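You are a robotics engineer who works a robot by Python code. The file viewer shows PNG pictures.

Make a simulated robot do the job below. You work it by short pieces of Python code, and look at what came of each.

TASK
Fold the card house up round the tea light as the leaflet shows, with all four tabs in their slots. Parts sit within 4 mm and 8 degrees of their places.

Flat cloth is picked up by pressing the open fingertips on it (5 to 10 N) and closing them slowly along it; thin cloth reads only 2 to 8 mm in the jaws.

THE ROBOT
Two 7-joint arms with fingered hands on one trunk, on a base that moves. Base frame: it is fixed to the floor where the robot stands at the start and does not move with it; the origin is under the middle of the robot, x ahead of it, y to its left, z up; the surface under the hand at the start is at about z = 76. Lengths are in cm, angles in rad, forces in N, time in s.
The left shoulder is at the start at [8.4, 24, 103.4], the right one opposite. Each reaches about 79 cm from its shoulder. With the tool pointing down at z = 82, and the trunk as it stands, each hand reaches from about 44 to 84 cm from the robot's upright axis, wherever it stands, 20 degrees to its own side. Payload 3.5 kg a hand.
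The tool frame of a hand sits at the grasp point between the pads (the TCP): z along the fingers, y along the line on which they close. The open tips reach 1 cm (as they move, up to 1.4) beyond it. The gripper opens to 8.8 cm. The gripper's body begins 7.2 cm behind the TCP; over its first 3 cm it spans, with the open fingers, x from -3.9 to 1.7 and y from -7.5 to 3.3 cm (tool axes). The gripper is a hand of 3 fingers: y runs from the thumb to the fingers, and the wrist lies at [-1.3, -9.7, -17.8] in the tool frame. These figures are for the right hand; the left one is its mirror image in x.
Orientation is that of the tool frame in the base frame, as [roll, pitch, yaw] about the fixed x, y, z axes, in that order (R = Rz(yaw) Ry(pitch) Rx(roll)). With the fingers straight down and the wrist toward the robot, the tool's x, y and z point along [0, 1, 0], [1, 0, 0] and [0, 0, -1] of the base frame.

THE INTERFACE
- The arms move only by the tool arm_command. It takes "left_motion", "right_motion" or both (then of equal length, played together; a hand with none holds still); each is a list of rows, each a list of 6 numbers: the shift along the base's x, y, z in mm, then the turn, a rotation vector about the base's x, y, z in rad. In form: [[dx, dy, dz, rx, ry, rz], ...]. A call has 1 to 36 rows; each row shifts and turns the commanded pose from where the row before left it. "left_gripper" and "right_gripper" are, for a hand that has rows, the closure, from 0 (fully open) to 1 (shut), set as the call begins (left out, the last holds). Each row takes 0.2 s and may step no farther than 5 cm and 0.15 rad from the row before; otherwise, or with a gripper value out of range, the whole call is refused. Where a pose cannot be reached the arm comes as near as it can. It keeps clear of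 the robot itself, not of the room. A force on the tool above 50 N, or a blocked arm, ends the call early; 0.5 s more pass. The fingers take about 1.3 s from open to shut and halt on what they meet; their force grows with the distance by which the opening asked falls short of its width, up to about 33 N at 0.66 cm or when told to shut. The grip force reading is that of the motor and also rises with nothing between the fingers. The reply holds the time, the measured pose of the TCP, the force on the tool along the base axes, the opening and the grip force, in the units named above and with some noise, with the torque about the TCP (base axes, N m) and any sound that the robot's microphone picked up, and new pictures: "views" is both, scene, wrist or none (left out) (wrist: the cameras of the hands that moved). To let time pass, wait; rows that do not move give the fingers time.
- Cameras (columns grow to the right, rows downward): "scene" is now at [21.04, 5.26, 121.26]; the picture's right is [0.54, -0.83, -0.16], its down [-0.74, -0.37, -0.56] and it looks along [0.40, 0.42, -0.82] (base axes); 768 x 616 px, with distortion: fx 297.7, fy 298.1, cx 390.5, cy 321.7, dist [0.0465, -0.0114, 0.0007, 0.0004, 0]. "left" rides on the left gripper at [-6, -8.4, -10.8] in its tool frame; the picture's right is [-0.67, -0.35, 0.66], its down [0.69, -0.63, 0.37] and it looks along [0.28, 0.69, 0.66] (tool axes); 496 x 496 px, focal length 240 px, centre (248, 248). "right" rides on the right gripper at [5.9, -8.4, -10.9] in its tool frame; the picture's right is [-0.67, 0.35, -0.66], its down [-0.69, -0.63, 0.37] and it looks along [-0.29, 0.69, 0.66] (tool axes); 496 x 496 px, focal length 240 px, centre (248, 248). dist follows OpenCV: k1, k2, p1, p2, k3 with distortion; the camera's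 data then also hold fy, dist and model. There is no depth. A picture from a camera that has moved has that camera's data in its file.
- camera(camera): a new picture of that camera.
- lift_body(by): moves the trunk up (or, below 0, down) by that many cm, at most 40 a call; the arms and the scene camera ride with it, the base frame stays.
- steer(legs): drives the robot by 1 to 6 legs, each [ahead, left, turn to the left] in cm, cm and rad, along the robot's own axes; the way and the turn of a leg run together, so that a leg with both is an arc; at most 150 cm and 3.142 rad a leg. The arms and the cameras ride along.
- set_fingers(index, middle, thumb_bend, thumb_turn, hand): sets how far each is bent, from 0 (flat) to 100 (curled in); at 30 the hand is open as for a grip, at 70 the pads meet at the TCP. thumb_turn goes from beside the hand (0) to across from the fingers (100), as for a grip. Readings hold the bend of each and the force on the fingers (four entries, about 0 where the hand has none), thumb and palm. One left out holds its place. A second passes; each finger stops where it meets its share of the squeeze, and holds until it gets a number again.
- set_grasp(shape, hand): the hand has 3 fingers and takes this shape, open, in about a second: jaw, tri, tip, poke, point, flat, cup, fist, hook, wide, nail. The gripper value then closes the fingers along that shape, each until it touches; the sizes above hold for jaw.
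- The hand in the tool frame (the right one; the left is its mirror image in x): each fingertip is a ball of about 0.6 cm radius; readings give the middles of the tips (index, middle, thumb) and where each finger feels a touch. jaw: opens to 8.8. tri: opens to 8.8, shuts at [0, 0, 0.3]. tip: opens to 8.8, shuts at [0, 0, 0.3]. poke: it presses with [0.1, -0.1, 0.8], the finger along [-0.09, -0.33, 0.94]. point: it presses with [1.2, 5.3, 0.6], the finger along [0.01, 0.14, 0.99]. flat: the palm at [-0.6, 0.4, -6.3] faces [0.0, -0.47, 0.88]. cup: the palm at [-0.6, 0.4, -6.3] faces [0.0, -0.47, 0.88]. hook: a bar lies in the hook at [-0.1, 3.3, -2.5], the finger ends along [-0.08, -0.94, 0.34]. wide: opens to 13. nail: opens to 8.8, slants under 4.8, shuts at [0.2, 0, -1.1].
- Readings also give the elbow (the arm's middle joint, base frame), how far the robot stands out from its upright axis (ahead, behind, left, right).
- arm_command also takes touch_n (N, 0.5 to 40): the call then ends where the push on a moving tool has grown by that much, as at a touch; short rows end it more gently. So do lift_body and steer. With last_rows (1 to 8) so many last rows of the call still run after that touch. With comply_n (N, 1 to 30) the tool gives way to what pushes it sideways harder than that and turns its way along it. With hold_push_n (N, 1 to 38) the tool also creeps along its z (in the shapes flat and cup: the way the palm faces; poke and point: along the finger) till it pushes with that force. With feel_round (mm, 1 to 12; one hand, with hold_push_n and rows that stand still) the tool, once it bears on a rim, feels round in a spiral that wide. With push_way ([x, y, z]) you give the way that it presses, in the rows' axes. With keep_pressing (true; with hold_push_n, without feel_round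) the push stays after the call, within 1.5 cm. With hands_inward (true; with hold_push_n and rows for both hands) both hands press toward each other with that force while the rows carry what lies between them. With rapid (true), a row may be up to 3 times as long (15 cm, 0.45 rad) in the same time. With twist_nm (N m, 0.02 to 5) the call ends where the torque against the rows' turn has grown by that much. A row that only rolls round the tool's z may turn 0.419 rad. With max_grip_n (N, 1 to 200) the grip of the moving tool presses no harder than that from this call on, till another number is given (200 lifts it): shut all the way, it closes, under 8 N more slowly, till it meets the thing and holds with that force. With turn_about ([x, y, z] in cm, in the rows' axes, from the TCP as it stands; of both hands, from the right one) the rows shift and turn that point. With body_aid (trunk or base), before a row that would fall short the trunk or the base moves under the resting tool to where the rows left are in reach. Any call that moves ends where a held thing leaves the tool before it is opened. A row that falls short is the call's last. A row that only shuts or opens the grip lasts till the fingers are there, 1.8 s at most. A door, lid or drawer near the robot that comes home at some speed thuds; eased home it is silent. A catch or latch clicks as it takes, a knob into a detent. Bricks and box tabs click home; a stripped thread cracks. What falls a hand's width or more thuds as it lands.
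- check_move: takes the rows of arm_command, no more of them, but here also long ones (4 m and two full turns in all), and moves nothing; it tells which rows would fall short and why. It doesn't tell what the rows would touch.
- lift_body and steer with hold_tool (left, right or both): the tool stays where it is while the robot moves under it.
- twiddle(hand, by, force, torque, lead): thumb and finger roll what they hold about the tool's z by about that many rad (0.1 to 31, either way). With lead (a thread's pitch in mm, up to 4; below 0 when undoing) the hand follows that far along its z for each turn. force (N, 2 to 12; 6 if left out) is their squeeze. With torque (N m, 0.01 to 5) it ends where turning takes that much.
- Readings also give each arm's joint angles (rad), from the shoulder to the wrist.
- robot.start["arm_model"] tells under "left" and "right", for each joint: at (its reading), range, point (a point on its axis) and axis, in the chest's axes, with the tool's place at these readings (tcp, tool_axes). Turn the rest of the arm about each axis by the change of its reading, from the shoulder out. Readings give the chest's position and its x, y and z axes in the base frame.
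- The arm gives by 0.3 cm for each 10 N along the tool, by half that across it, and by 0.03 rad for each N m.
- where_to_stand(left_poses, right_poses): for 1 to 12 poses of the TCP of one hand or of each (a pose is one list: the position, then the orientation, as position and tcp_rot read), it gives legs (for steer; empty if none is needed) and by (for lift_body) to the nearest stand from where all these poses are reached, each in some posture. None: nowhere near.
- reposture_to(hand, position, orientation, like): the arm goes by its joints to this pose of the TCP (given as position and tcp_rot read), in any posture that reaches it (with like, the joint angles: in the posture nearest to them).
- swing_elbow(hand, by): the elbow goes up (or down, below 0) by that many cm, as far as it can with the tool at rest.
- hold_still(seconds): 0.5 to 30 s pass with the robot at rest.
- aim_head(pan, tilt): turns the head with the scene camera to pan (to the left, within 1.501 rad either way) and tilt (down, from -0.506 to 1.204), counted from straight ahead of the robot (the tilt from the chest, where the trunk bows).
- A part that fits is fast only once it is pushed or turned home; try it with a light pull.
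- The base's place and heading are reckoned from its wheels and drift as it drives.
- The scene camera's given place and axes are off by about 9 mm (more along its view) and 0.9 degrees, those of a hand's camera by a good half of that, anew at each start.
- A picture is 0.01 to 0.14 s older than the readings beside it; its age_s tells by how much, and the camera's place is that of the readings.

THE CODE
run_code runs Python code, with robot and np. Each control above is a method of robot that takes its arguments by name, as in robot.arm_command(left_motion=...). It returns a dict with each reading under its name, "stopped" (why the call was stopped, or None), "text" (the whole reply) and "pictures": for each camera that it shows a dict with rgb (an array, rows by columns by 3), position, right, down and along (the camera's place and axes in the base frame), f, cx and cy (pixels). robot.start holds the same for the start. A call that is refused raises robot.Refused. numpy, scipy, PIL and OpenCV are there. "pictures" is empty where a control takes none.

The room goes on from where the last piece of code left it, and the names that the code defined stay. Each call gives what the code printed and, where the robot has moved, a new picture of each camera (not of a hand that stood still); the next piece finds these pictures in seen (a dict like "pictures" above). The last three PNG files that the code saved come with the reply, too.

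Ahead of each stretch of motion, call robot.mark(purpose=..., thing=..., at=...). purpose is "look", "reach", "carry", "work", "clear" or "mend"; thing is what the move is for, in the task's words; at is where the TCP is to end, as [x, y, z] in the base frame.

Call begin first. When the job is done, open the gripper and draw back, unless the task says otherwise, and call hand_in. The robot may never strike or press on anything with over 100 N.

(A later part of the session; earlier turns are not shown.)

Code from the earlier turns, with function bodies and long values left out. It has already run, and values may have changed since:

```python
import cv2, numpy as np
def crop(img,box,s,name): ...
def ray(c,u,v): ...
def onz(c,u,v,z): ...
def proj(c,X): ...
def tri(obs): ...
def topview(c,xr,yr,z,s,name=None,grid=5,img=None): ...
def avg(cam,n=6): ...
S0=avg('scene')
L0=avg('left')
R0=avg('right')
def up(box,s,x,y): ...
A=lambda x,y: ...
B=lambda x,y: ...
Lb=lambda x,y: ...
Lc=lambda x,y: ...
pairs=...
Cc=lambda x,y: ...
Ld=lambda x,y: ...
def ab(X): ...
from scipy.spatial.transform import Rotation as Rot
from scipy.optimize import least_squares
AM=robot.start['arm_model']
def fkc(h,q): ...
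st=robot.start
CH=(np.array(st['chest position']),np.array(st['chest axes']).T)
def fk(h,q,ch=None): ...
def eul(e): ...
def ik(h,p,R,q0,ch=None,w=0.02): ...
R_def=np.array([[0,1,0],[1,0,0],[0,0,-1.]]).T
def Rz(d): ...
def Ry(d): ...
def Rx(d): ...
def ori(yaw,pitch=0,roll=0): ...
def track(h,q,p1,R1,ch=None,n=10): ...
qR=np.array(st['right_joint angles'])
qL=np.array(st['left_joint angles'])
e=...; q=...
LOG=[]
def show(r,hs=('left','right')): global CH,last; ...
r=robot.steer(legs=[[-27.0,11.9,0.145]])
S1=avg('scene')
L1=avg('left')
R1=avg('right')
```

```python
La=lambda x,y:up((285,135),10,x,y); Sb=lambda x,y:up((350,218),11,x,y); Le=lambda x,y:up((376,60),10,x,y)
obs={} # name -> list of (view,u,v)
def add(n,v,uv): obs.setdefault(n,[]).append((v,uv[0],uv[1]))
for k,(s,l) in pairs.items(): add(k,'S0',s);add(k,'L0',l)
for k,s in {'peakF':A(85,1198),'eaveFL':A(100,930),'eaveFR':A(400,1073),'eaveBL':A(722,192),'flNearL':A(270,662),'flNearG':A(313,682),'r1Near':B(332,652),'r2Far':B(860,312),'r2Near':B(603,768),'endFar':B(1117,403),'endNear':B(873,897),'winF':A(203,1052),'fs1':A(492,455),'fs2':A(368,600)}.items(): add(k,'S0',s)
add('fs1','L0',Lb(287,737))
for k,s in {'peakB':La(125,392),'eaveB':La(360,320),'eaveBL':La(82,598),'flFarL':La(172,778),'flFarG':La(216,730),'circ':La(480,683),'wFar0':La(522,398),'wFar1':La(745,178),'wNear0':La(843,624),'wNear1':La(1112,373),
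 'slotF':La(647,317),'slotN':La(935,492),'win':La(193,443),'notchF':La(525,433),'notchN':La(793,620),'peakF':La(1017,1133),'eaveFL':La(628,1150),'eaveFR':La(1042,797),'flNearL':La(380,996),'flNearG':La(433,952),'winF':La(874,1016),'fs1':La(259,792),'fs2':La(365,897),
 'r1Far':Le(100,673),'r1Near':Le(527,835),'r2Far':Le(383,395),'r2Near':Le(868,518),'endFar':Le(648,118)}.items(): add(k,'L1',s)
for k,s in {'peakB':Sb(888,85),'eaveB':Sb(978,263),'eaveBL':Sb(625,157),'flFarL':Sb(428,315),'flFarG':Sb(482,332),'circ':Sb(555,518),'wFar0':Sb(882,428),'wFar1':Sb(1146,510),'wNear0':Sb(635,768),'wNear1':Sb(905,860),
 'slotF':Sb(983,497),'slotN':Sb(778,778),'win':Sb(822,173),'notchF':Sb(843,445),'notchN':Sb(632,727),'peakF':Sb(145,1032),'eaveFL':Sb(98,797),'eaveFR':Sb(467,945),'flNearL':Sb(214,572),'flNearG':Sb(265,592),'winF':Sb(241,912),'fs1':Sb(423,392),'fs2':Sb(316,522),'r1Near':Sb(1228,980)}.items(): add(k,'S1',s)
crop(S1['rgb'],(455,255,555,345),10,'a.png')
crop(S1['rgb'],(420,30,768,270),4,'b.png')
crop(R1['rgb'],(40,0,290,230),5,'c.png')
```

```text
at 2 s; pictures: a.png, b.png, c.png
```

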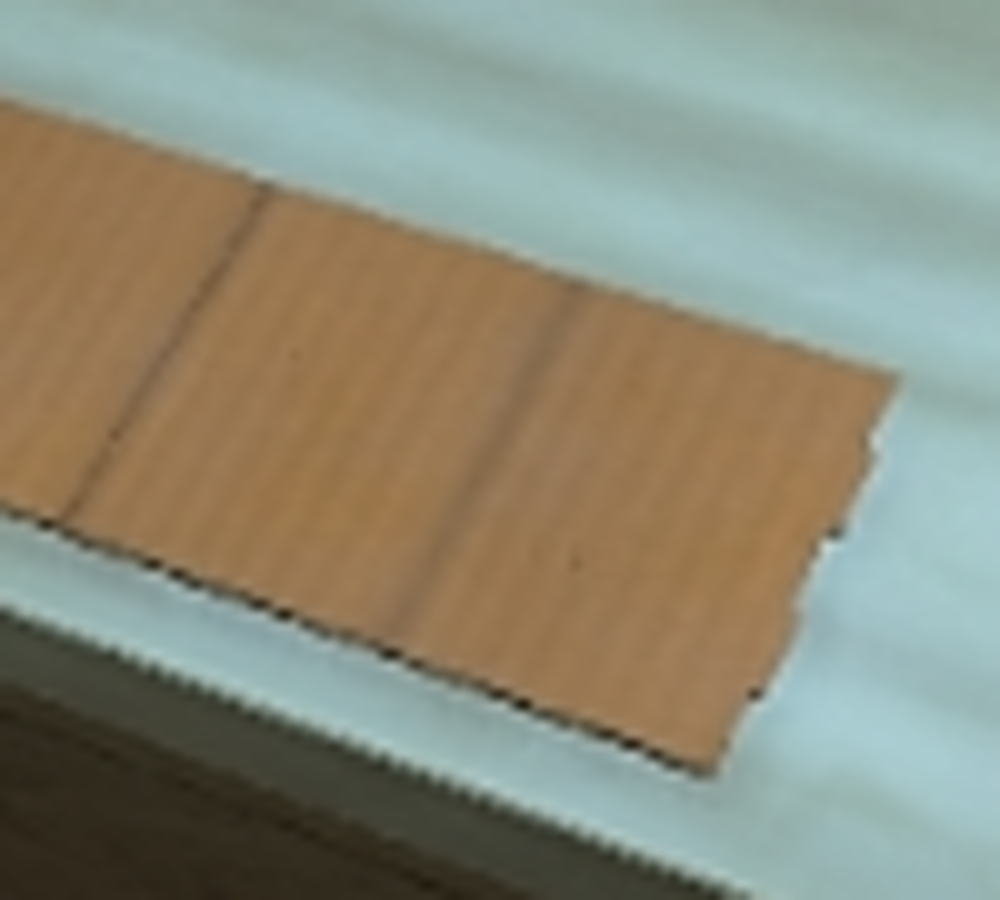

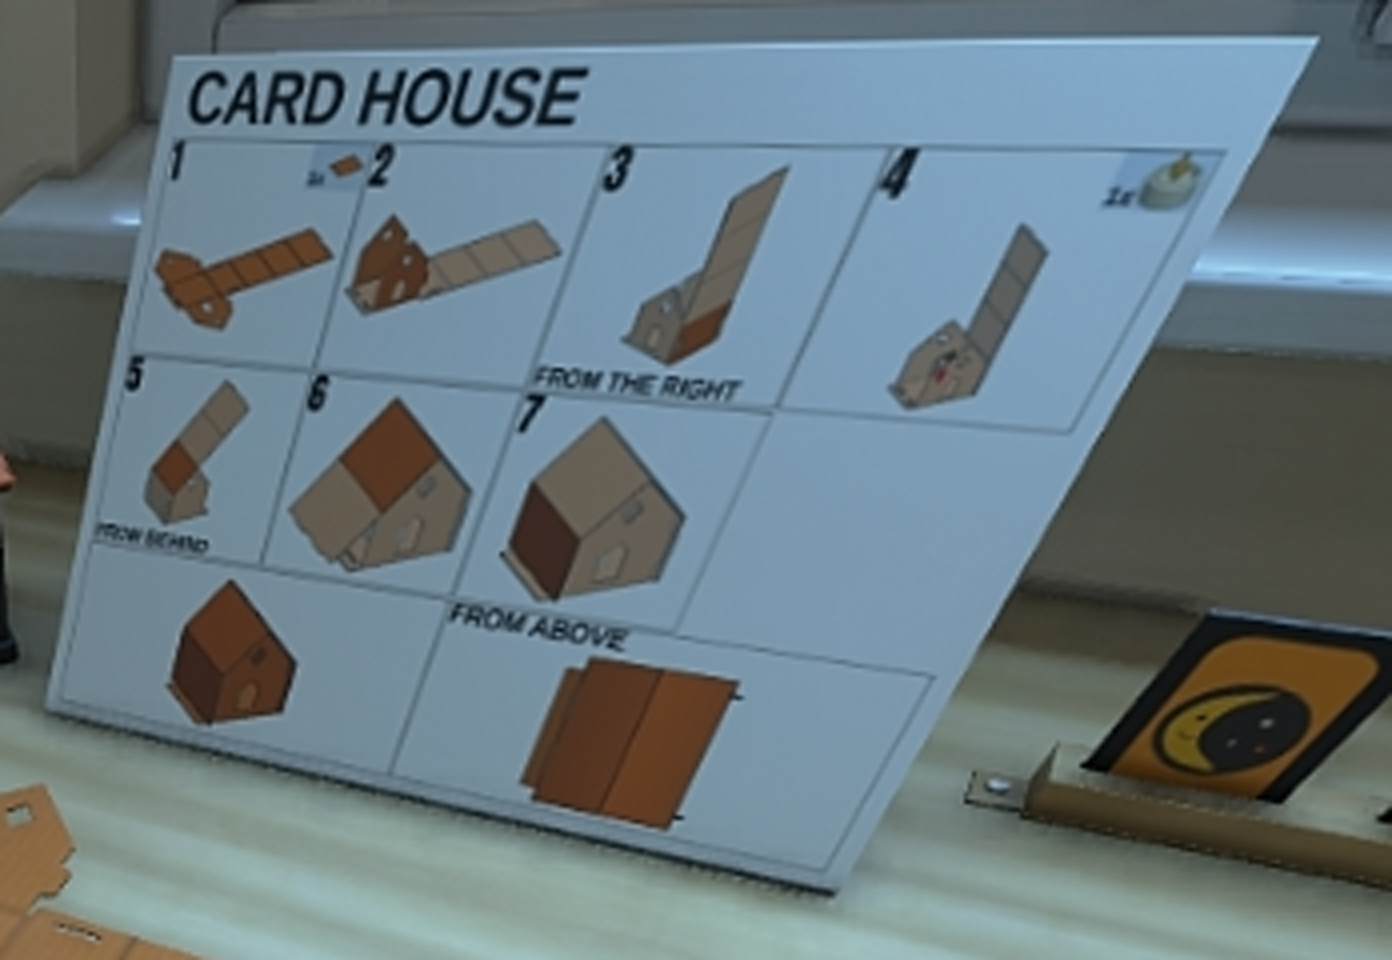

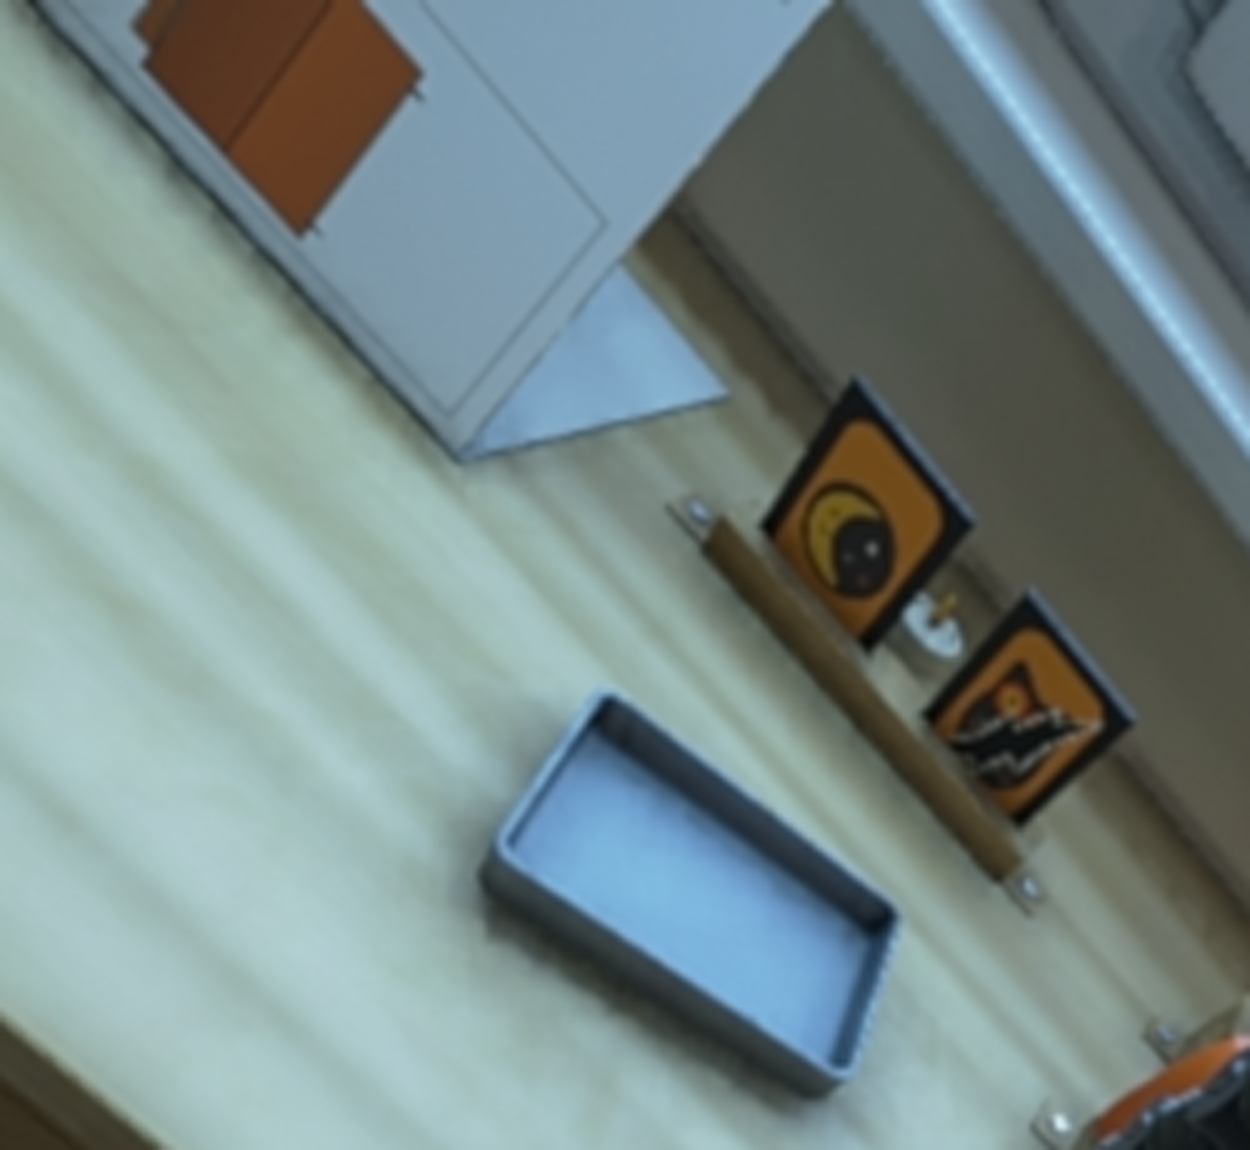

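```python
def avg(cam,n=6):
    ps=[robot.camera(camera=cam)['pictures'][cam] for i in range(n)]
    c=dict(ps[-1]);c['rgb']=np.mean([p['rgb'].astype(float) for p in ps],0).round().astype(np.uint8)
    c['position']=np.mean([p['position'] for p in ps],0)
    M=np.mean([np.c_[p['right'],p['down'],p['along']] for p in ps],0);U,_,Vt=np.linalg.svd(M);M=U@Vt
    c['right'],c['down'],c['along']=M.T;c['cam']=cam
    return c
S1=avg('scene');L1=avg('left');R1=avg('right')
Sc=lambda x,y:up((455,255),10,x,y); Sd=lambda x,y:up((420,30),4,x,y); Ra=lambda x,y:up((40,0),5,x,y); Se=lambda x,y:up((250,105),5,x,y); Lf=lambda x,y:up((150,0),4,x,y); Rb=lambda x,y:up((0,0),4,x,y)
for k,s in {'r1Far':Sc(268,185),'r2Far':Sc(582,285),'r2Near':Sc(392,650),'endFar':Sc(903,373),'endNear':Sc(714,772),
  'lfBR':Sd(826,867),'lfMR':Sd(934,677),'lfBM':Sd(391,774),'lf4':Sd(891,149),'lf4b':Sd(778,408),'lfTR':Sd(1226,152),'lfTL':Sd(173,57),'lf4R':Sd(1071,433),'moonTL':Sd(1210,612),'moonBL':Sd(1080,768),'moonBR':Sd(1282,801),'screwL':Sd(997,786)}.items(): add(k,'S1',s)
for k,s in {'lfBR':Se(1021,1052),'lfMR':Se(1063,828),'lfBM':Se(547,931),'lf4':Se(848,203),'lf4b':Se(820,512),'lfTR':Se(1185,220),'lfTL':Se(62,46),'lf4R':Se(1119,548),'moonTL':Cc(240,162),'moonTR':Cc(522,205),'moonBL':Cc(187,350),'moonBR':Cc(438,398),'screwL':Cc(105,367),'screwR':Cc(913,532),'owlTR':Cc(1001,278),'owlTL':Cc(667,228),'owlBR':Cc(845,480),'owlBL':Cc(555,420)}.items(): add(k,'S0',s)
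for k,s in {'lfBR':Lf(1176,582),'lfMR':Lf(1032,424),'lfBM':Lf(812,985),'lf4':Lf(489,317),'lf4b':Lf(668,491),'lfTR':Lf(684,44),'lf4R':Lf(864,240),'moonTL':Ld(288,408),'moonTR':Ld(572,72),'moonBL':Ld(348,742),'moonBR':Ld(600,458),'owlBL':Ld(707,320),'flameB':Ld(275,490),'flameT':Ld(266,418)}.items(): add(k,'L0',s)
for k,s in {'lfBR':Ra(449,413),'lfMR':Ra(606,223),'moonTL':Ra(857,375),'moonTR':Ra(975,522),'moonBL':Ra(760,526),'moonBR':Ra(868,653),'screwL':Ra(700,512),'screwR':Ra(1030,888),'owlTR':Ra(1137,720),'owlTL':Ra(1030,587),'owlBR':Ra(1020,826),'owlBL':Ra(922,716),'flameB':Ra(935,620),'flameT':Ra(956,595)}.items(): add(k,'R1',s)
for k,s in {'screwR':Rb(320,495),'owlTR':Rb(306,200),'owlBR':Rb(268,408)}.items(): add(k,'R0',s)
V={'S0':S0,'L0':L0,'R0':R0,'S1':S1,'L1':L1,'R1':R1}
for k in V: V[k]['cam']={'S':'scene','L':'left','R':'right'}[k[0]]
def corr(c,m,od=None):
    c=dict(c);M=np.c_[c['right'],c['down'],c['along']]
    p=np.array(c['position'])+M@m[:3];M=M@Rot.from_rotvec(m[3:]).as_matrix()
    if od is not None:
        Q=Rot.from_rotvec([0,0,od[2]]).as_matrix();p=Q@p+[od[0],od[1],0];M=Q@M
    c['position']=p;c['right'],c['down'],c['along']=M.T;return c
names=[k for k in obs if len(obs[k])>=2]
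X0=np.array([tri([(V[v],a,b) for v,a,b in obs[k]])[0] for k in names])
pL=np.array(last['left_position']);RL=eul(last['left_tcp_rot'])
tipsS=[(pL+RL@np.array(last['left_fingertips'][2]),up((0,40),5,828,998)),(pL+RL@np.array(last['left_fingertips'][1]),up((0,40),5,1168,762))]
ci={'scene':0,'left':1,'right':2}
def res(x):
    m=x[:18].reshape(3,6);od=x[18:21];X=x[21:].reshape(-1,3)
    C={k:corr(c,m[ci[c['cam']]],od if k[1]=='0' else None) for k,c in V.items()}
    r=[(proj(C[v],X[i])-[a,b])/0.4 for i,k in enumerate(names) for v,a,b in obs[k]]
    r+=[(proj(C['S1'],p)-uv)/1.5 for p,uv in tipsS]
    return np.r_[np.concatenate(r),(m/np.array([[.5,.5,.7,.009,.009,.009],[.3,.3,.4,.005,.005,.005],[.3,.3,.4,.005,.005,.005]])).ravel(),od/[.5,.5,.01]]
s=least_squares(res,np.r_[np.zeros(21),X0.ravel()],loss='soft_l1')
MNT=s.x[:18].reshape(3,6);print(MNT.round(3),s.x[18:21].round(3),np.sqrt(np.mean(s.fun**2)))
XP=dict(zip(names,s.x[21:].reshape(-1,3)))
for k in names: print(k,XP[k].round(2),len(obs[k]))
```

```text
[[-2.860e-01 -5.770e-01 -1.170e+00  1.000e-02  4.000e-03 -2.000e-03]
 [-1.096e+00 -1.520e-01 -3.000e-03  2.000e-03  3.000e-03 -8.000e-03]
 [-1.830e-01  1.770e-01 -7.700e-02  1.000e-02 -1.000e-03 -1.000e-03]] [-0.032  0.016 -0.002] 0.7032236630016391
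peakB [38.84 55.65 76.17] 4
eaveB [35.26 50.74 76.14] 4
flFarL [27.93 59.55 76.24] 4
flFarG [28.24 58.26 76.19] 4
circ [24.74 53.45 76.25] 4
wFar0 [30.36 49.46 76.1 ] 4
wFar1 [31.14 43.83 76.14] 4
wNear0 [20.7  48.07 76.12] 4
wNear1 [21.6  42.53 76.18] 4
r1Far [32.03 37.71 76.13] 4
slotF [29.86 46.76 76.12] 4
slotN [21.93 45.58 76.16] 4
win [35.8  55.14 76.22] 4
notchF [29.46 49.84 76.15] 4
notchN [21.48 48.69 76.1 ] 4
peakF [10.78 51.43 76.13] 3
eaveFL [14.3  56.3  76.14] 3
eaveFR [15.6  47.83 76.09] 3
eaveBL [33.98 59.09 76.34] 3
flNearL [20.04 58.42 76.18] 3
flNearG [20.21 57.16 76.11] 3
r1Near [22.49 36.25 76.14] 3
r2Far [32.89 31.41 76.08] 3
r2Near [23.45 30.06 76.03] 3
endFar [33.9  25.76 76.09] 3
endNear [24.16 24.31 76.02] 2
winF [13.83 51.9  76.15] 3
fs1 [26.12 58.21 76.21] 4
fs2 [22.16 57.6  76.24] 3
lfBR [50.53 18.85 77.1 ] 4
lfMR [54.78 19.44 84.44] 4
lfBM [47.58 38.72 77.17] 3
lf4 [62.01 30.65 99.73] 3
lf4b [57.91 30.02 92.19] 3
lfTR [63.63 20.67 99.66] 3
lfTL [ 59.2   61.86 102.52] 2
lf4R [59.27 20.06 92.22] 3
moonTL [61.14 12.4  85.72] 4
moonBL [61.36 12.52 77.83] 4
moonBR [62.13  5.71 78.01] 4
screwL [61.2  14.82 76.02] 3
moonTR [61.98  5.65 85.8 ] 3
screwR [64.01 -6.44 76.33] 3
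owlTR [63.58 -4.23 85.86] 3
owlTL [62.39  2.46 85.94] 2
owlBR [63.7  -4.23 78.03] 3
owlBL [62.86  2.5  77.83] 3
flameB [69.6   6.7  77.47] 2
flameT [69.47  6.63 79.3 ] 2
at 2 s; pictures: none, as the robot has not moved
```

```python
def cc(c): return corr(c,MNT[ci[c['cam']]])
TH=np.radians(8.5)
QA=Rz(8.5)
def AB(X): return (np.asarray(X)@QA)
def W(a,b,z): return QA@np.array([a,b,z],float)
def tv(c,ar,br,z,s,name,grid=5):
    c=dict(c);c['position']=AB(c['position'])
    for k in('right','down','along'): c[k]=AB(c[k])
    return topview(c,ar,br,z,s,name,grid)
tv(cc(S1),(10,70),(-20,90),76.0,12,'a.png')
for k in ('circ','peakF','peakB','endFar','endNear','flameB','moonTR','lfBR'): print(k,AB(XP[k]).round(2))
# wall: foot of the skirting on the floor
for uv in((270,500),(345,390)): print('skirting',AB(onz(cc(S1),*uv,0)).round(1))
print('robot',AB([-28.04,10.01,0]))
img=L1['rgb'].copy();c=L1
for cx,col in((L1,(255,0,0)),(cc(L1),(0,255,0))):
  big=None
  for t in last['left_fingertips']:
    print(proj(cx,pL+RL@np.array(t)).round(1),end=' ')
  print()
crop(L1['rgb'],(200,200,340,420),5,'b.png')
pR=np.array(last['right_position']);RR=eul(last['right_tcp_rot'])
for cx in(R1,cc(R1)): print([proj(cx,pR+RR@np.array(t)).round(1) for t in last['right_fingertips']])
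crop(R1['rgb'],(180,200,320,420),5,'c.png')
```

```text
circ [32.37 49.21 76.25]
peakF [18.26 49.27 76.13]
peakB [46.64 49.3  76.17]
endFar [37.34 20.47 76.09]
endNear [27.49 20.47 76.02]
flameB [69.83 -3.66 77.47]
moonTR [62.14 -3.58 85.8 ]
lfBR [52.76 11.17 77.1 ]
skirting [-31.1  79.1   0. ]
skirting [16.9 80.3 -0. ]
robot [-26.2524326   14.04462468   0.        ]
[235.3 240.1] [222.8 251.9] [289.1 374. ] 
[249.  242.5] [236.  254.1] [310.4 378. ] 
[array([262.3, 241.8]), array([273.5, 253.2]), array([206.6, 376.7])]
[array([265. , 241.8]), array([276.1, 253.3]), array([210.9, 375. ])]
at 2 s; pictures: a.png, b.png, c.png
```

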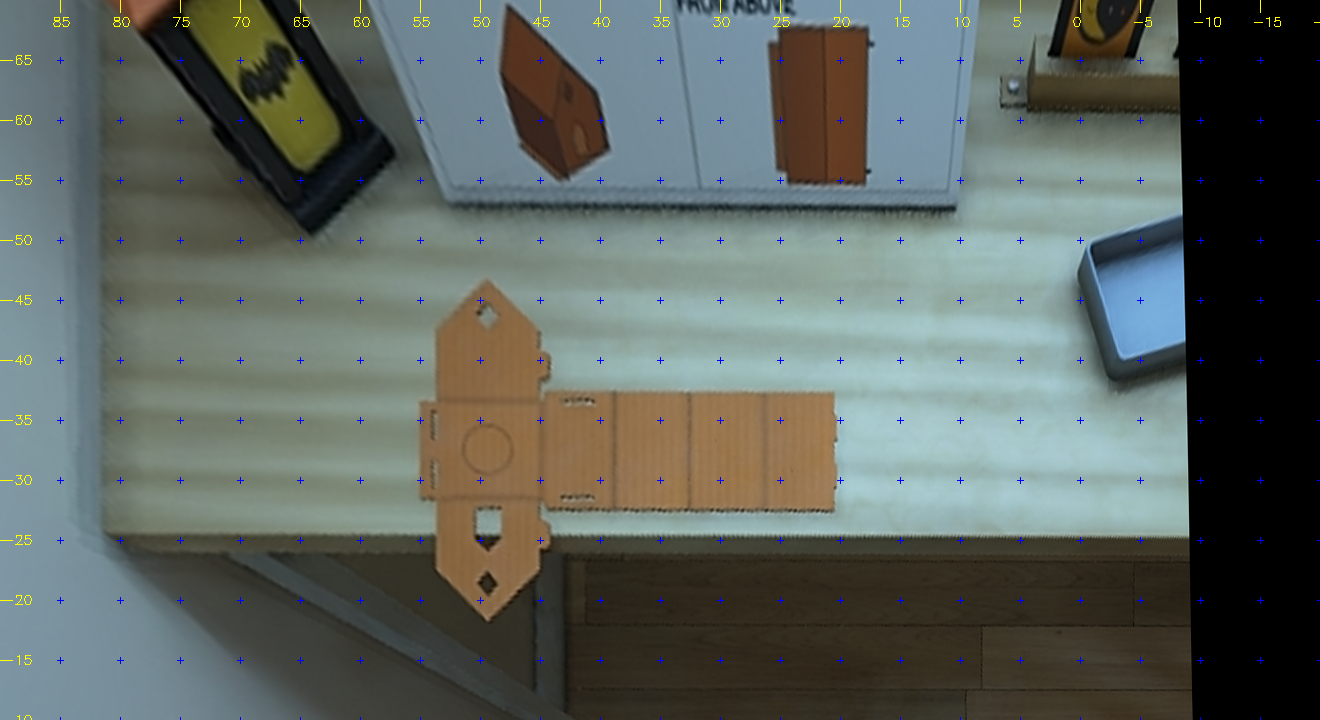

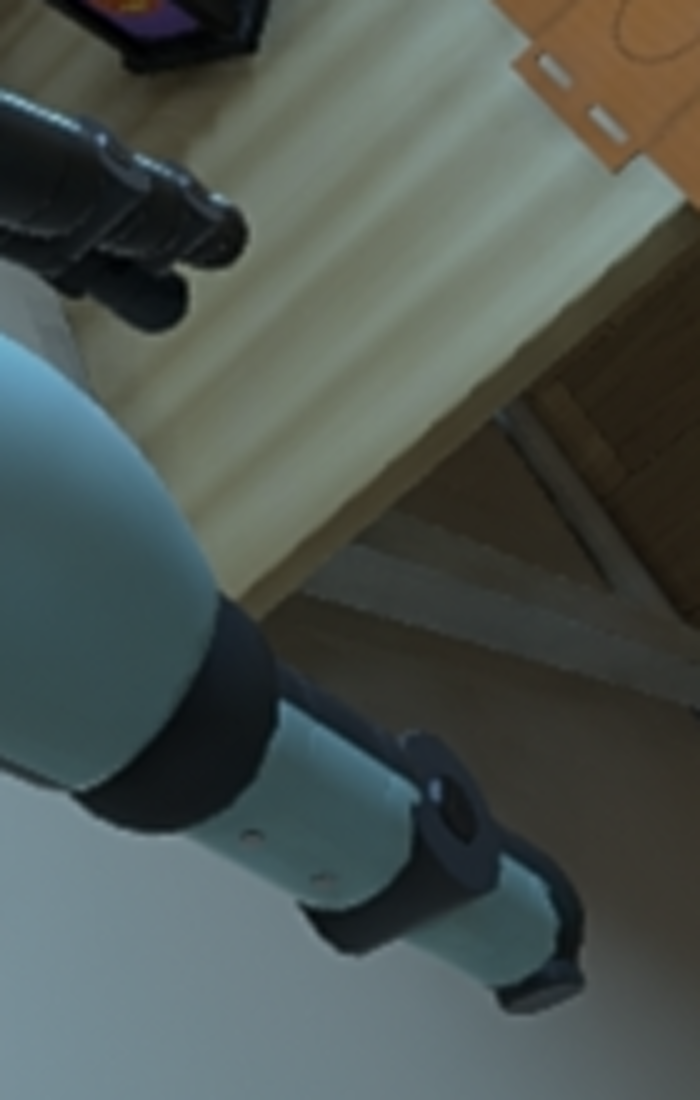

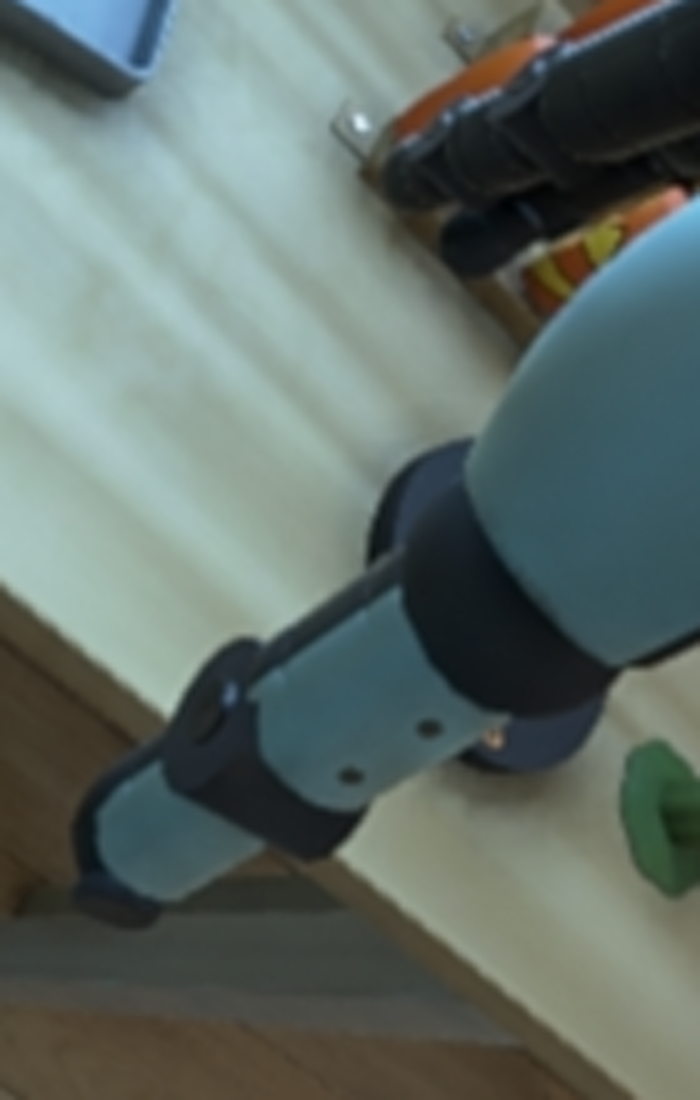

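```python
tipobs=[('L1',pL+RL@np.array(t),uv) for t,uv in zip(last['left_fingertips'],[(242.6,247),(230.6,259.5),(305.5,383)])]+[('R1',pR+RR@np.array(t),uv) for t,uv in zip(last['right_fingertips'],[(263.3,235),(274.3,248),(205,367)])]
def res2(x):
    m=x[:18].reshape(3,6)
    return np.r_[res(x),np.concatenate([(proj(corr(V[v],m[ci[V[v]['cam']]]),p)-uv)/(1.2 if i%3<2 else 3) for i,(v,p,uv) in enumerate(tipobs)])]
s=least_squares(res2,s.x,loss='soft_l1')
MNT=s.x[:18].reshape(3,6);print(MNT.round(3),s.x[18:21].round(3),np.sqrt(np.mean(s.fun**2)),s.fun[-12:].round(1))
XP=dict(zip(names,s.x[21:].reshape(-1,3)))
for k in ('circ','peakF','peakB','endFar','endNear','flameB','moonTR','lfBR'): print(k,AB(XP[k]).round(2))
robot.mark(purpose='reach',thing='card house floor',at=list(W(29.3,57.2,78.5).round(1)))
r=robot.set_grasp(shape='flat',hand='left');show(r,('left',));print(r['left_fingertips'])
def pose(h): return np.array(last[h+'_position'],float),eul(last[h+'_tcp_rot'])
def O(yaw,pitch=0,roll=0): return QA@ori(yaw,pitch,roll)
def rows_from(p0,R0_,wps,step=3.0,rstep=0.11,n=None):
    rows=[]
    for p1,R1_ in wps:
        rv=Rot.from_matrix(R1_@R0_.T).as_rotvec()
        k=n or max(1,int(np.ceil(max(np.linalg.norm(p1-p0)/step,np.linalg.norm(rv)/rstep))))
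        rows+=[list(np.r_[(p1-p0)*10/k,rv/k])]*k;p0,R0_=p1,R1_
    return [[float(x) for x in r_] for r_ in rows]
tipL=np.mean(last['left_fingertips'][:2],0)
for yaw in(-70,-90):
    R=O(yaw);p=W(32.4,49,80)-R@tipL
    p2=W(29,19,76.75)-O(-90)@tipL
    rows=rows_from(*pose('left'),[(p,R),(p2,O(-90))],4.5,0.14)
    print(len(rows),robot.check_move(left_motion=rows)['text'])
```

```text
[[-2.300e-02 -3.240e-01 -1.367e+00  1.100e-02  5.000e-03 -0.000e+00]
 [-7.000e-01 -5.030e-01 -2.370e-01  3.000e-03  3.000e-03 -6.000e-03]
 [-1.700e-02  6.320e-01 -6.800e-02  1.100e-02 -2.000e-03  1.000e-03]] [-0.132  0.007 -0.002] 0.71822918692573 [ 1.   0.3  0.4 -0.6 -1.4 -0.1 -0.3  1.  -0.1 -0.2  0.9 -0.4]
circ [32.12 48.62 76.46]
peakF [18.08 48.71 76.35]
peakB [46.33 48.68 76.39]
endFar [37.02 20.01 76.29]
endNear [27.21 20.03 76.22]
flameB [69.3  -4.06 77.67]
moonTR [61.66 -3.98 85.94]
lfBR [52.36 10.72 77.29]
t 3.3 stopped None
left [-0.89, 59.27, 103.67] [-3.139, 0.001, 1.714] F [-0.1, -0.3, -0.3] T [0.02, 0.01, -0.02] open 0.0 bend [3.0, 4.0, 33.0, 18.0] ff [0.1, 0.0, 0.0, 0.0, 0.0, 0.0] 
   q [-0.548, 1.377, 1.548, 2.173, 2.379, -1.955, 0.997] elb [-33.12, 63.21, 103.82]
[[-0.88, 7.76, -1.57], [0.88, 8.53, -1.12], [-4.23, 4.13, -3.6]]
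16 every row is in reach
left fingertips at the last pose, as now bent (base frame): [[24.7, 23.3, 77.1], [26.6, 22.8, 76.8], [20.9, 26.3, 79.1]]
19 every row is in reach
left fingertips at the last pose, as now bent (base frame): [[24.6, 23.3, 77.2], [26.5, 22.8, 76.8], [20.9, 26.3, 79.2]]
at 3 s; pictures: scene, left
```

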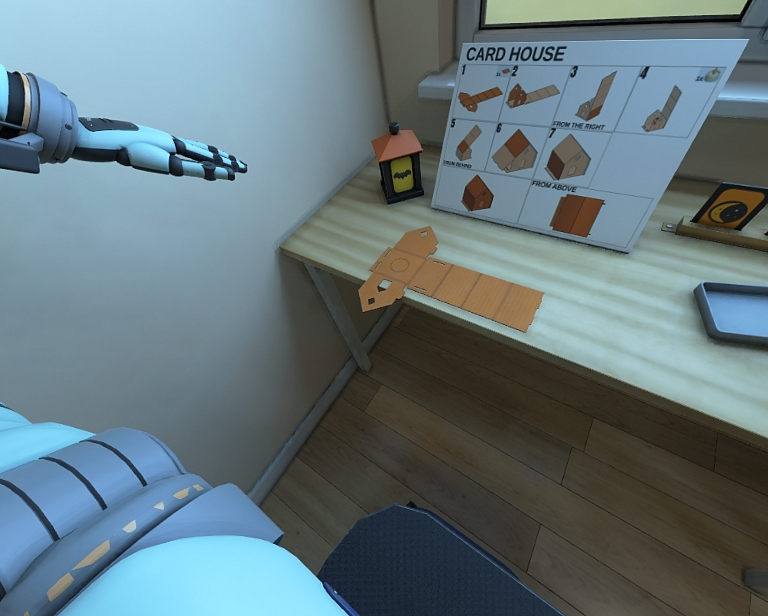

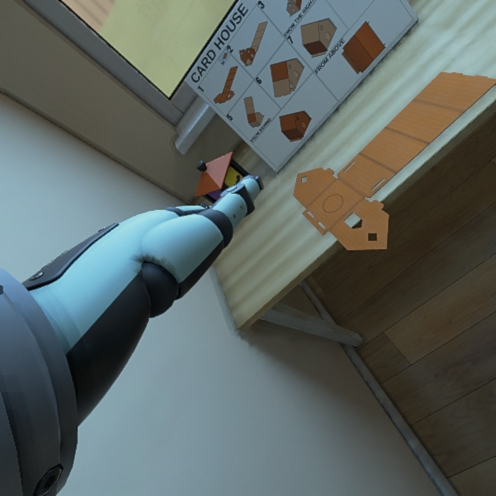

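```python
r=robot.set_grasp(shape='wide',hand='left');show(r,('left',));print(r['left_fingertips'])
```

```text
t 4.2 stopped None
left [-0.92, 59.27, 103.67] [-3.139, 0.001, 1.714] F [0.8, 0.1, 0.1] T [0.03, 0.01, -0.02] open 10.85 bend [13.0, 13.0, 3.0, 76.0] ff [0.1, 0.0, 0.1, 0.1, 0.0, 0.0] 
   q [-0.546, 1.377, 1.548, 2.173, 2.379, -1.955, 0.997] elb [-33.3, 63.03, 103.9]
[[-0.48, 7.11, -1.14], [0.93, 7.25, -1.18], [-0.99, -6.24, -0.66]]
at 4 s; pictures: scene, left
```

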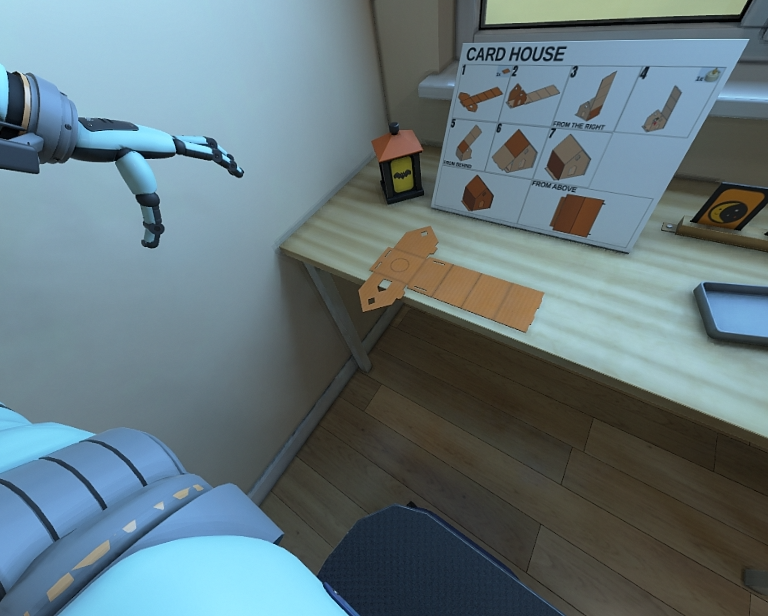

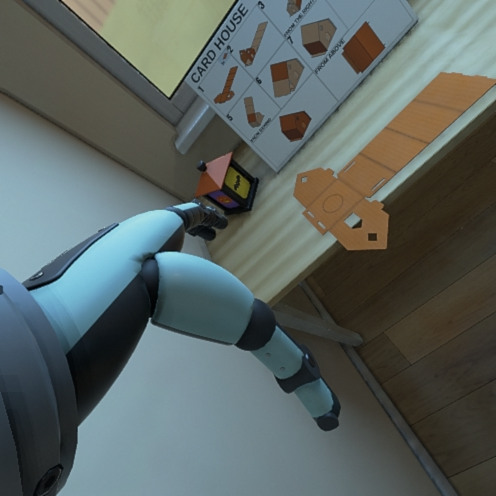

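```python
def state(n=8):
    global last,CH
    rs=[robot.camera(camera='left') for i in range(n)]
    s=dict(rs[-1])
    for h in('left','right'):
        s[h+'_position']=np.mean([r[h+'_position'] for r in rs],0)
        s[h+'_tcp_rot']=Rot.from_euler('xyz',[r[h+'_tcp_rot'] for r in rs]).mean().as_euler('xyz')
        for k in('_wrist_force','_fingertips','_torque'): s[h+k]=np.mean([r[h+k] for r in rs],0)
    last=s;return s
def tips(h):
    p,R=pose(h);return AB(p+np.array(last[h+'_fingertips'])@R.T)
def smooth_rows(p0,R0_,wps,v=3.5,w=0.12,ease=True):
    # wps: list of (p,R); sampled along the polyline with eased ends
    P=[p0]+[w_[0] for w_ in wps];Rs=[R0_]+[w_[1] for w_ in wps]
    L=[max(np.linalg.norm(P[i+1]-P[i])/v,np.linalg.norm(Rot.from_matrix(Rs[i+1]@Rs[i].T).as_rotvec())/w,1e-6) for i in range(len(wps))]
    return P,Rs,np.r_[0,np.cumsum(L)]
def sample(h,wps,v=3.5,w=0.11,n=None,ease=0.5,start=None):
    p0,R0_=start or pose(h)
    P,Rs,S=smooth_rows(p0,R0_,wps,v,w)
    n=n or max(1,int(np.ceil(S[-1]*(1+ease*0.5))))
    t=np.linspace(0,1,n+1);t=(1-ease)*t+ease*(3*t*t-2*t**3)
    out=[];pp,RR_=p0,R0_
    for s_ in t[1:]*S[-1]:
        i=min(np.searchsorted(S,s_,side='left')-1,len(wps)-1);i=max(i,0);f=(s_-S[i])/(S[i+1]-S[i])
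        p=P[i]+f*(P[i+1]-P[i]);R=Rot.from_rotvec(f*Rot.from_matrix(Rs[i+1]@Rs[i].T).as_rotvec()).as_matrix()@Rs[i]
        out.append([float(x) for x in np.r_[(p-pp)*10,Rot.from_matrix(R@RR_.T).as_rotvec()]]);pp,RR_=p,R
    return out
def at(pt,R,off): return (W(*pt)-R@np.asarray(off),R)
state();print(last['left_fingertips'].round(2),last['left_position'])
tipL=np.mean(last['left_fingertips'][:2],0)
RLh=O(-90,-12)
wp=[at((32.1,48.7,80),RLh,tipL)]
rows=sample('left',wp,v=4,w=0.12)
print(len(rows),robot.check_move(left_motion=rows)['text'])
q,e=track('left',np.array(last['left_joint angles']),*wp[0]);print(q.round(2),e,AB(fk('left',q)[2]).round(1))
```

```text
Traceback (most recent call last):
  File "code15", line 30, in <module>
    state();print(last['left_fingertips'].round(2),last['left_position'])
    ~~~~~^^
  File "code15", line 7, in state
    s[h+'_position']=np.mean([r[h+'_position'] for r in rs],0)
                              ~^^^^^^^^^^^^^^^
KeyError: 'left_position'
at 4 s; pictures: none, as the robot has not moved
```

```python
r_=robot.camera(camera='left');print(r_.keys(),r_['text'])
ps=np.array([robot.camera(camera='left')['pictures']['left']['position'] for i in range(6)]);print(ps)
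print(last['left_position'],last['left_fingertips'])
```

```text
dict_keys(['stopped', 'text', 'taken', 'pictures']) taken
[[ -8.42  52.01 114.29]
 [ -8.42  52.01 114.29]
 [ -8.42  52.01 114.29]
 [ -8.42  52.01 114.29]
 [ -8.42  52.01 114.29]
 [ -8.42  52.01 114.29]]
[-0.92, 59.27, 103.67] [[-0.48, 7.11, -1.14], [0.93, 7.25, -1.18], [-0.99, -6.24, -0.66]]
at 4 s; pictures: none, as the robot has not moved
```

```python
def avg(cam,n=1):
    c=dict(robot.camera(camera=cam)['pictures'][cam]);c['cam']=cam;return c
a1=avg('left')['rgb'].astype(int);a2=avg('left')['rgb'].astype(int);print('noise',np.abs(a1-a2).mean())
tipL=np.mean(last['left_fingertips'][:2],0)
RLh=O(-90,-12)
wp=[at((32.1,48.7,80),RLh,tipL)]
rows=sample('left',wp,v=4,w=0.12)
print(len(rows),robot.check_move(left_motion=rows)['text'])
q,e=track('left',np.array(last['left_joint angles']),*wp[0]);print(q.round(2),e,AB(fk('left',q)[2]).round(1))
```

```text
noise 8.18460181451613
17 every row is in reach
left fingertips at the last pose, as now bent (base frame): [[23.6, 52.8, 80.3], [25.0, 52.9, 80.0], [21.8, 66.4, 82.7]]
[ 1.07  1.09 -0.38  1.06  2.31 -2.14 -0.74] 0.0018716909406879235 [[-16.5  31.1 102.8]
 [-14.5  37.5 103.2]
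 [ -9.5  44.6 100.7]
 [  4.8  59.6  95.8]
 [ 14.   62.1  96.3]
 [ 33.2  61.8  99.8]
 [ 33.1  59.4  94.8]]
at 4 s; pictures: scene, left
```

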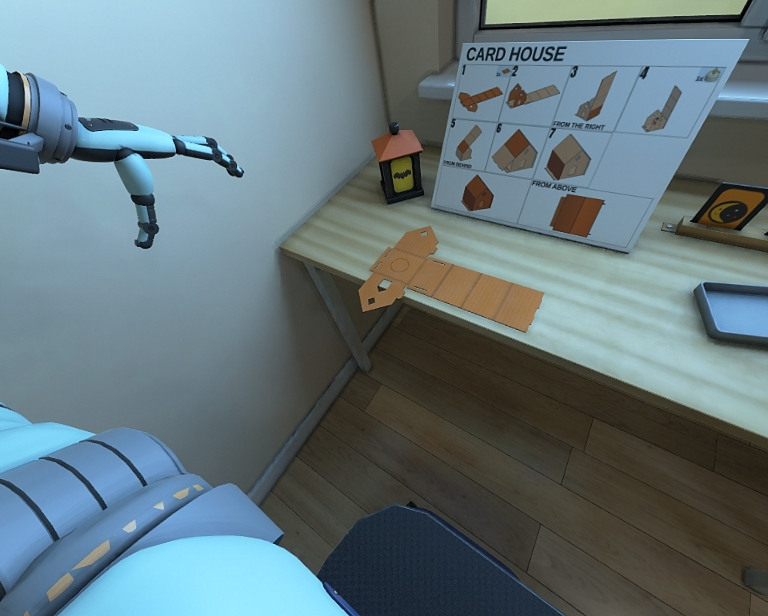

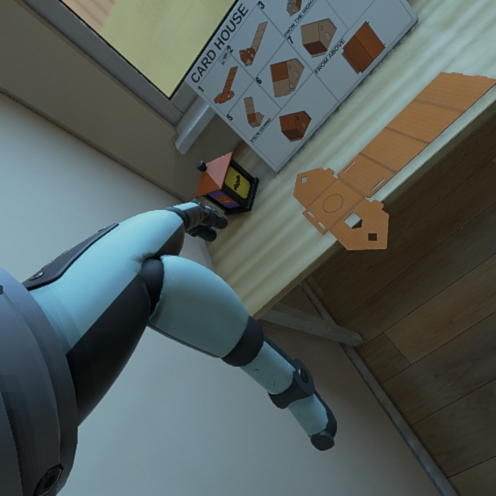

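```python
def avg(cam,n=6):
    ps=[robot.camera(camera=cam)['pictures'][cam] for i in range(n)]
    c=dict(ps[-1]);c['rgb']=np.mean([p['rgb'].astype(float) for p in ps],0).round().astype(np.uint8);c['cam']=cam
    return c
robot.mark(purpose='reach',thing='card house floor',at=[float(x) for x in wp[0][0].round(1)])
r=robot.arm_command(left_motion=rows);show(r,('left',));print(tips('left').round(2),r['left_fingertips'],r['chest position'])
S2=avg('scene');L2=avg('left')
crop(L2['rgb'],(0,0,496,496),2.5,'a.png')
crop(S2['rgb'],(300,130,560,345),5,'b.png')
```

```text
t 9.2 stopped None
left [23.02, 59.92, 80.46] [-2.931, -0.002, 0.15] F [-0.8, -0.4, 0.1] T [0.01, 0.01, -0.02] open 12.97 bend [12.0, 15.0, 0.0, 100.0] ff [0.0, 0.0, 0.0, 0.0, 0.0, 0.0] 
   q [1.044, 1.11, -0.38, 1.103, 2.318, -2.122, -0.724] elb [-4.65, 60.35, 96.14]
[[31.21 48.64 80.26]
 [32.5  48.67 80.03]
 [31.73 62.53 83.23]] [[-0.43, 7.1, -1.31], [0.86, 7.12, -1.08], [0.12, -7.1, -1.31]] [-22.01, 10.83, 104.07]
at 9 s; pictures: scene, left, a.png, b.png
```

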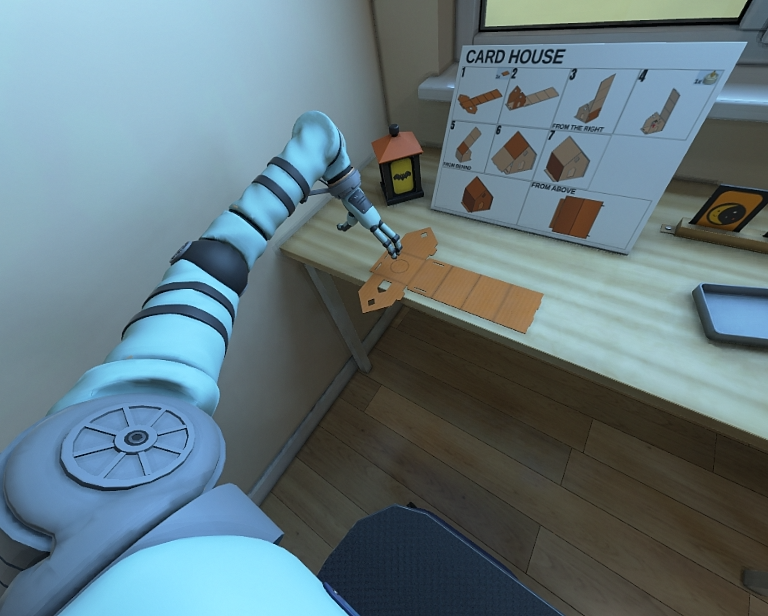

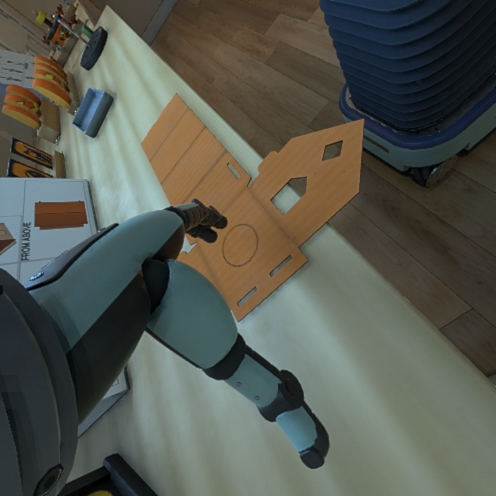

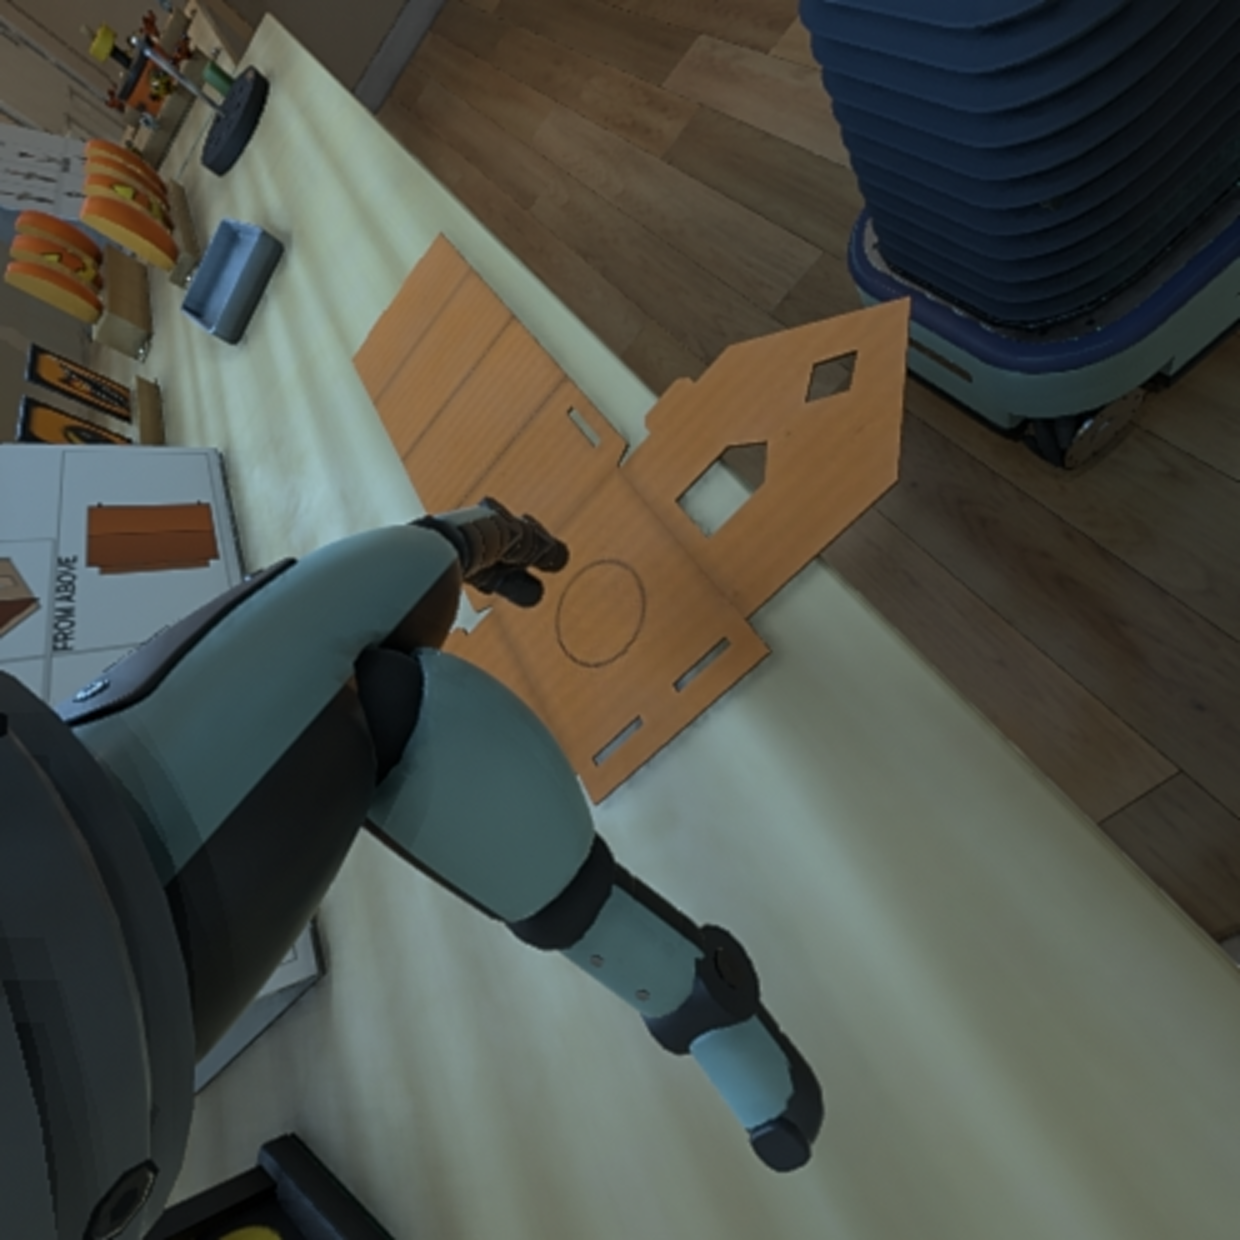

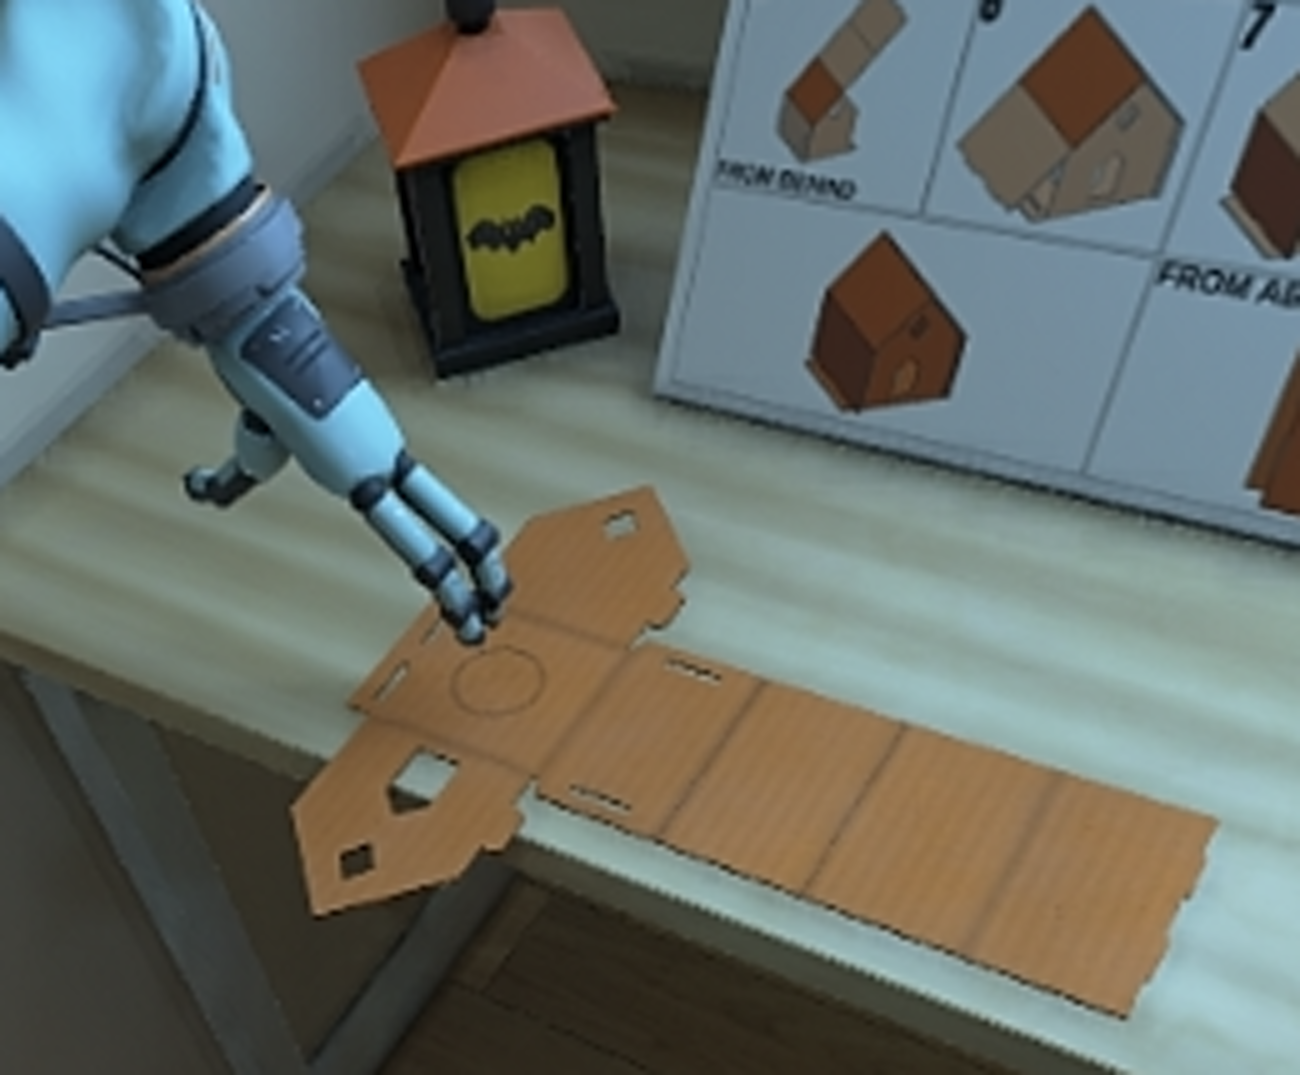

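```python
crop(L2['rgb'],(180,110,380,330),6,'a.png')
tv(cc(L2),(16,40),(34,58),76.3,50,'b.png',grid=2)
```

```text
at 9 s; pictures: a.png, b.png
```

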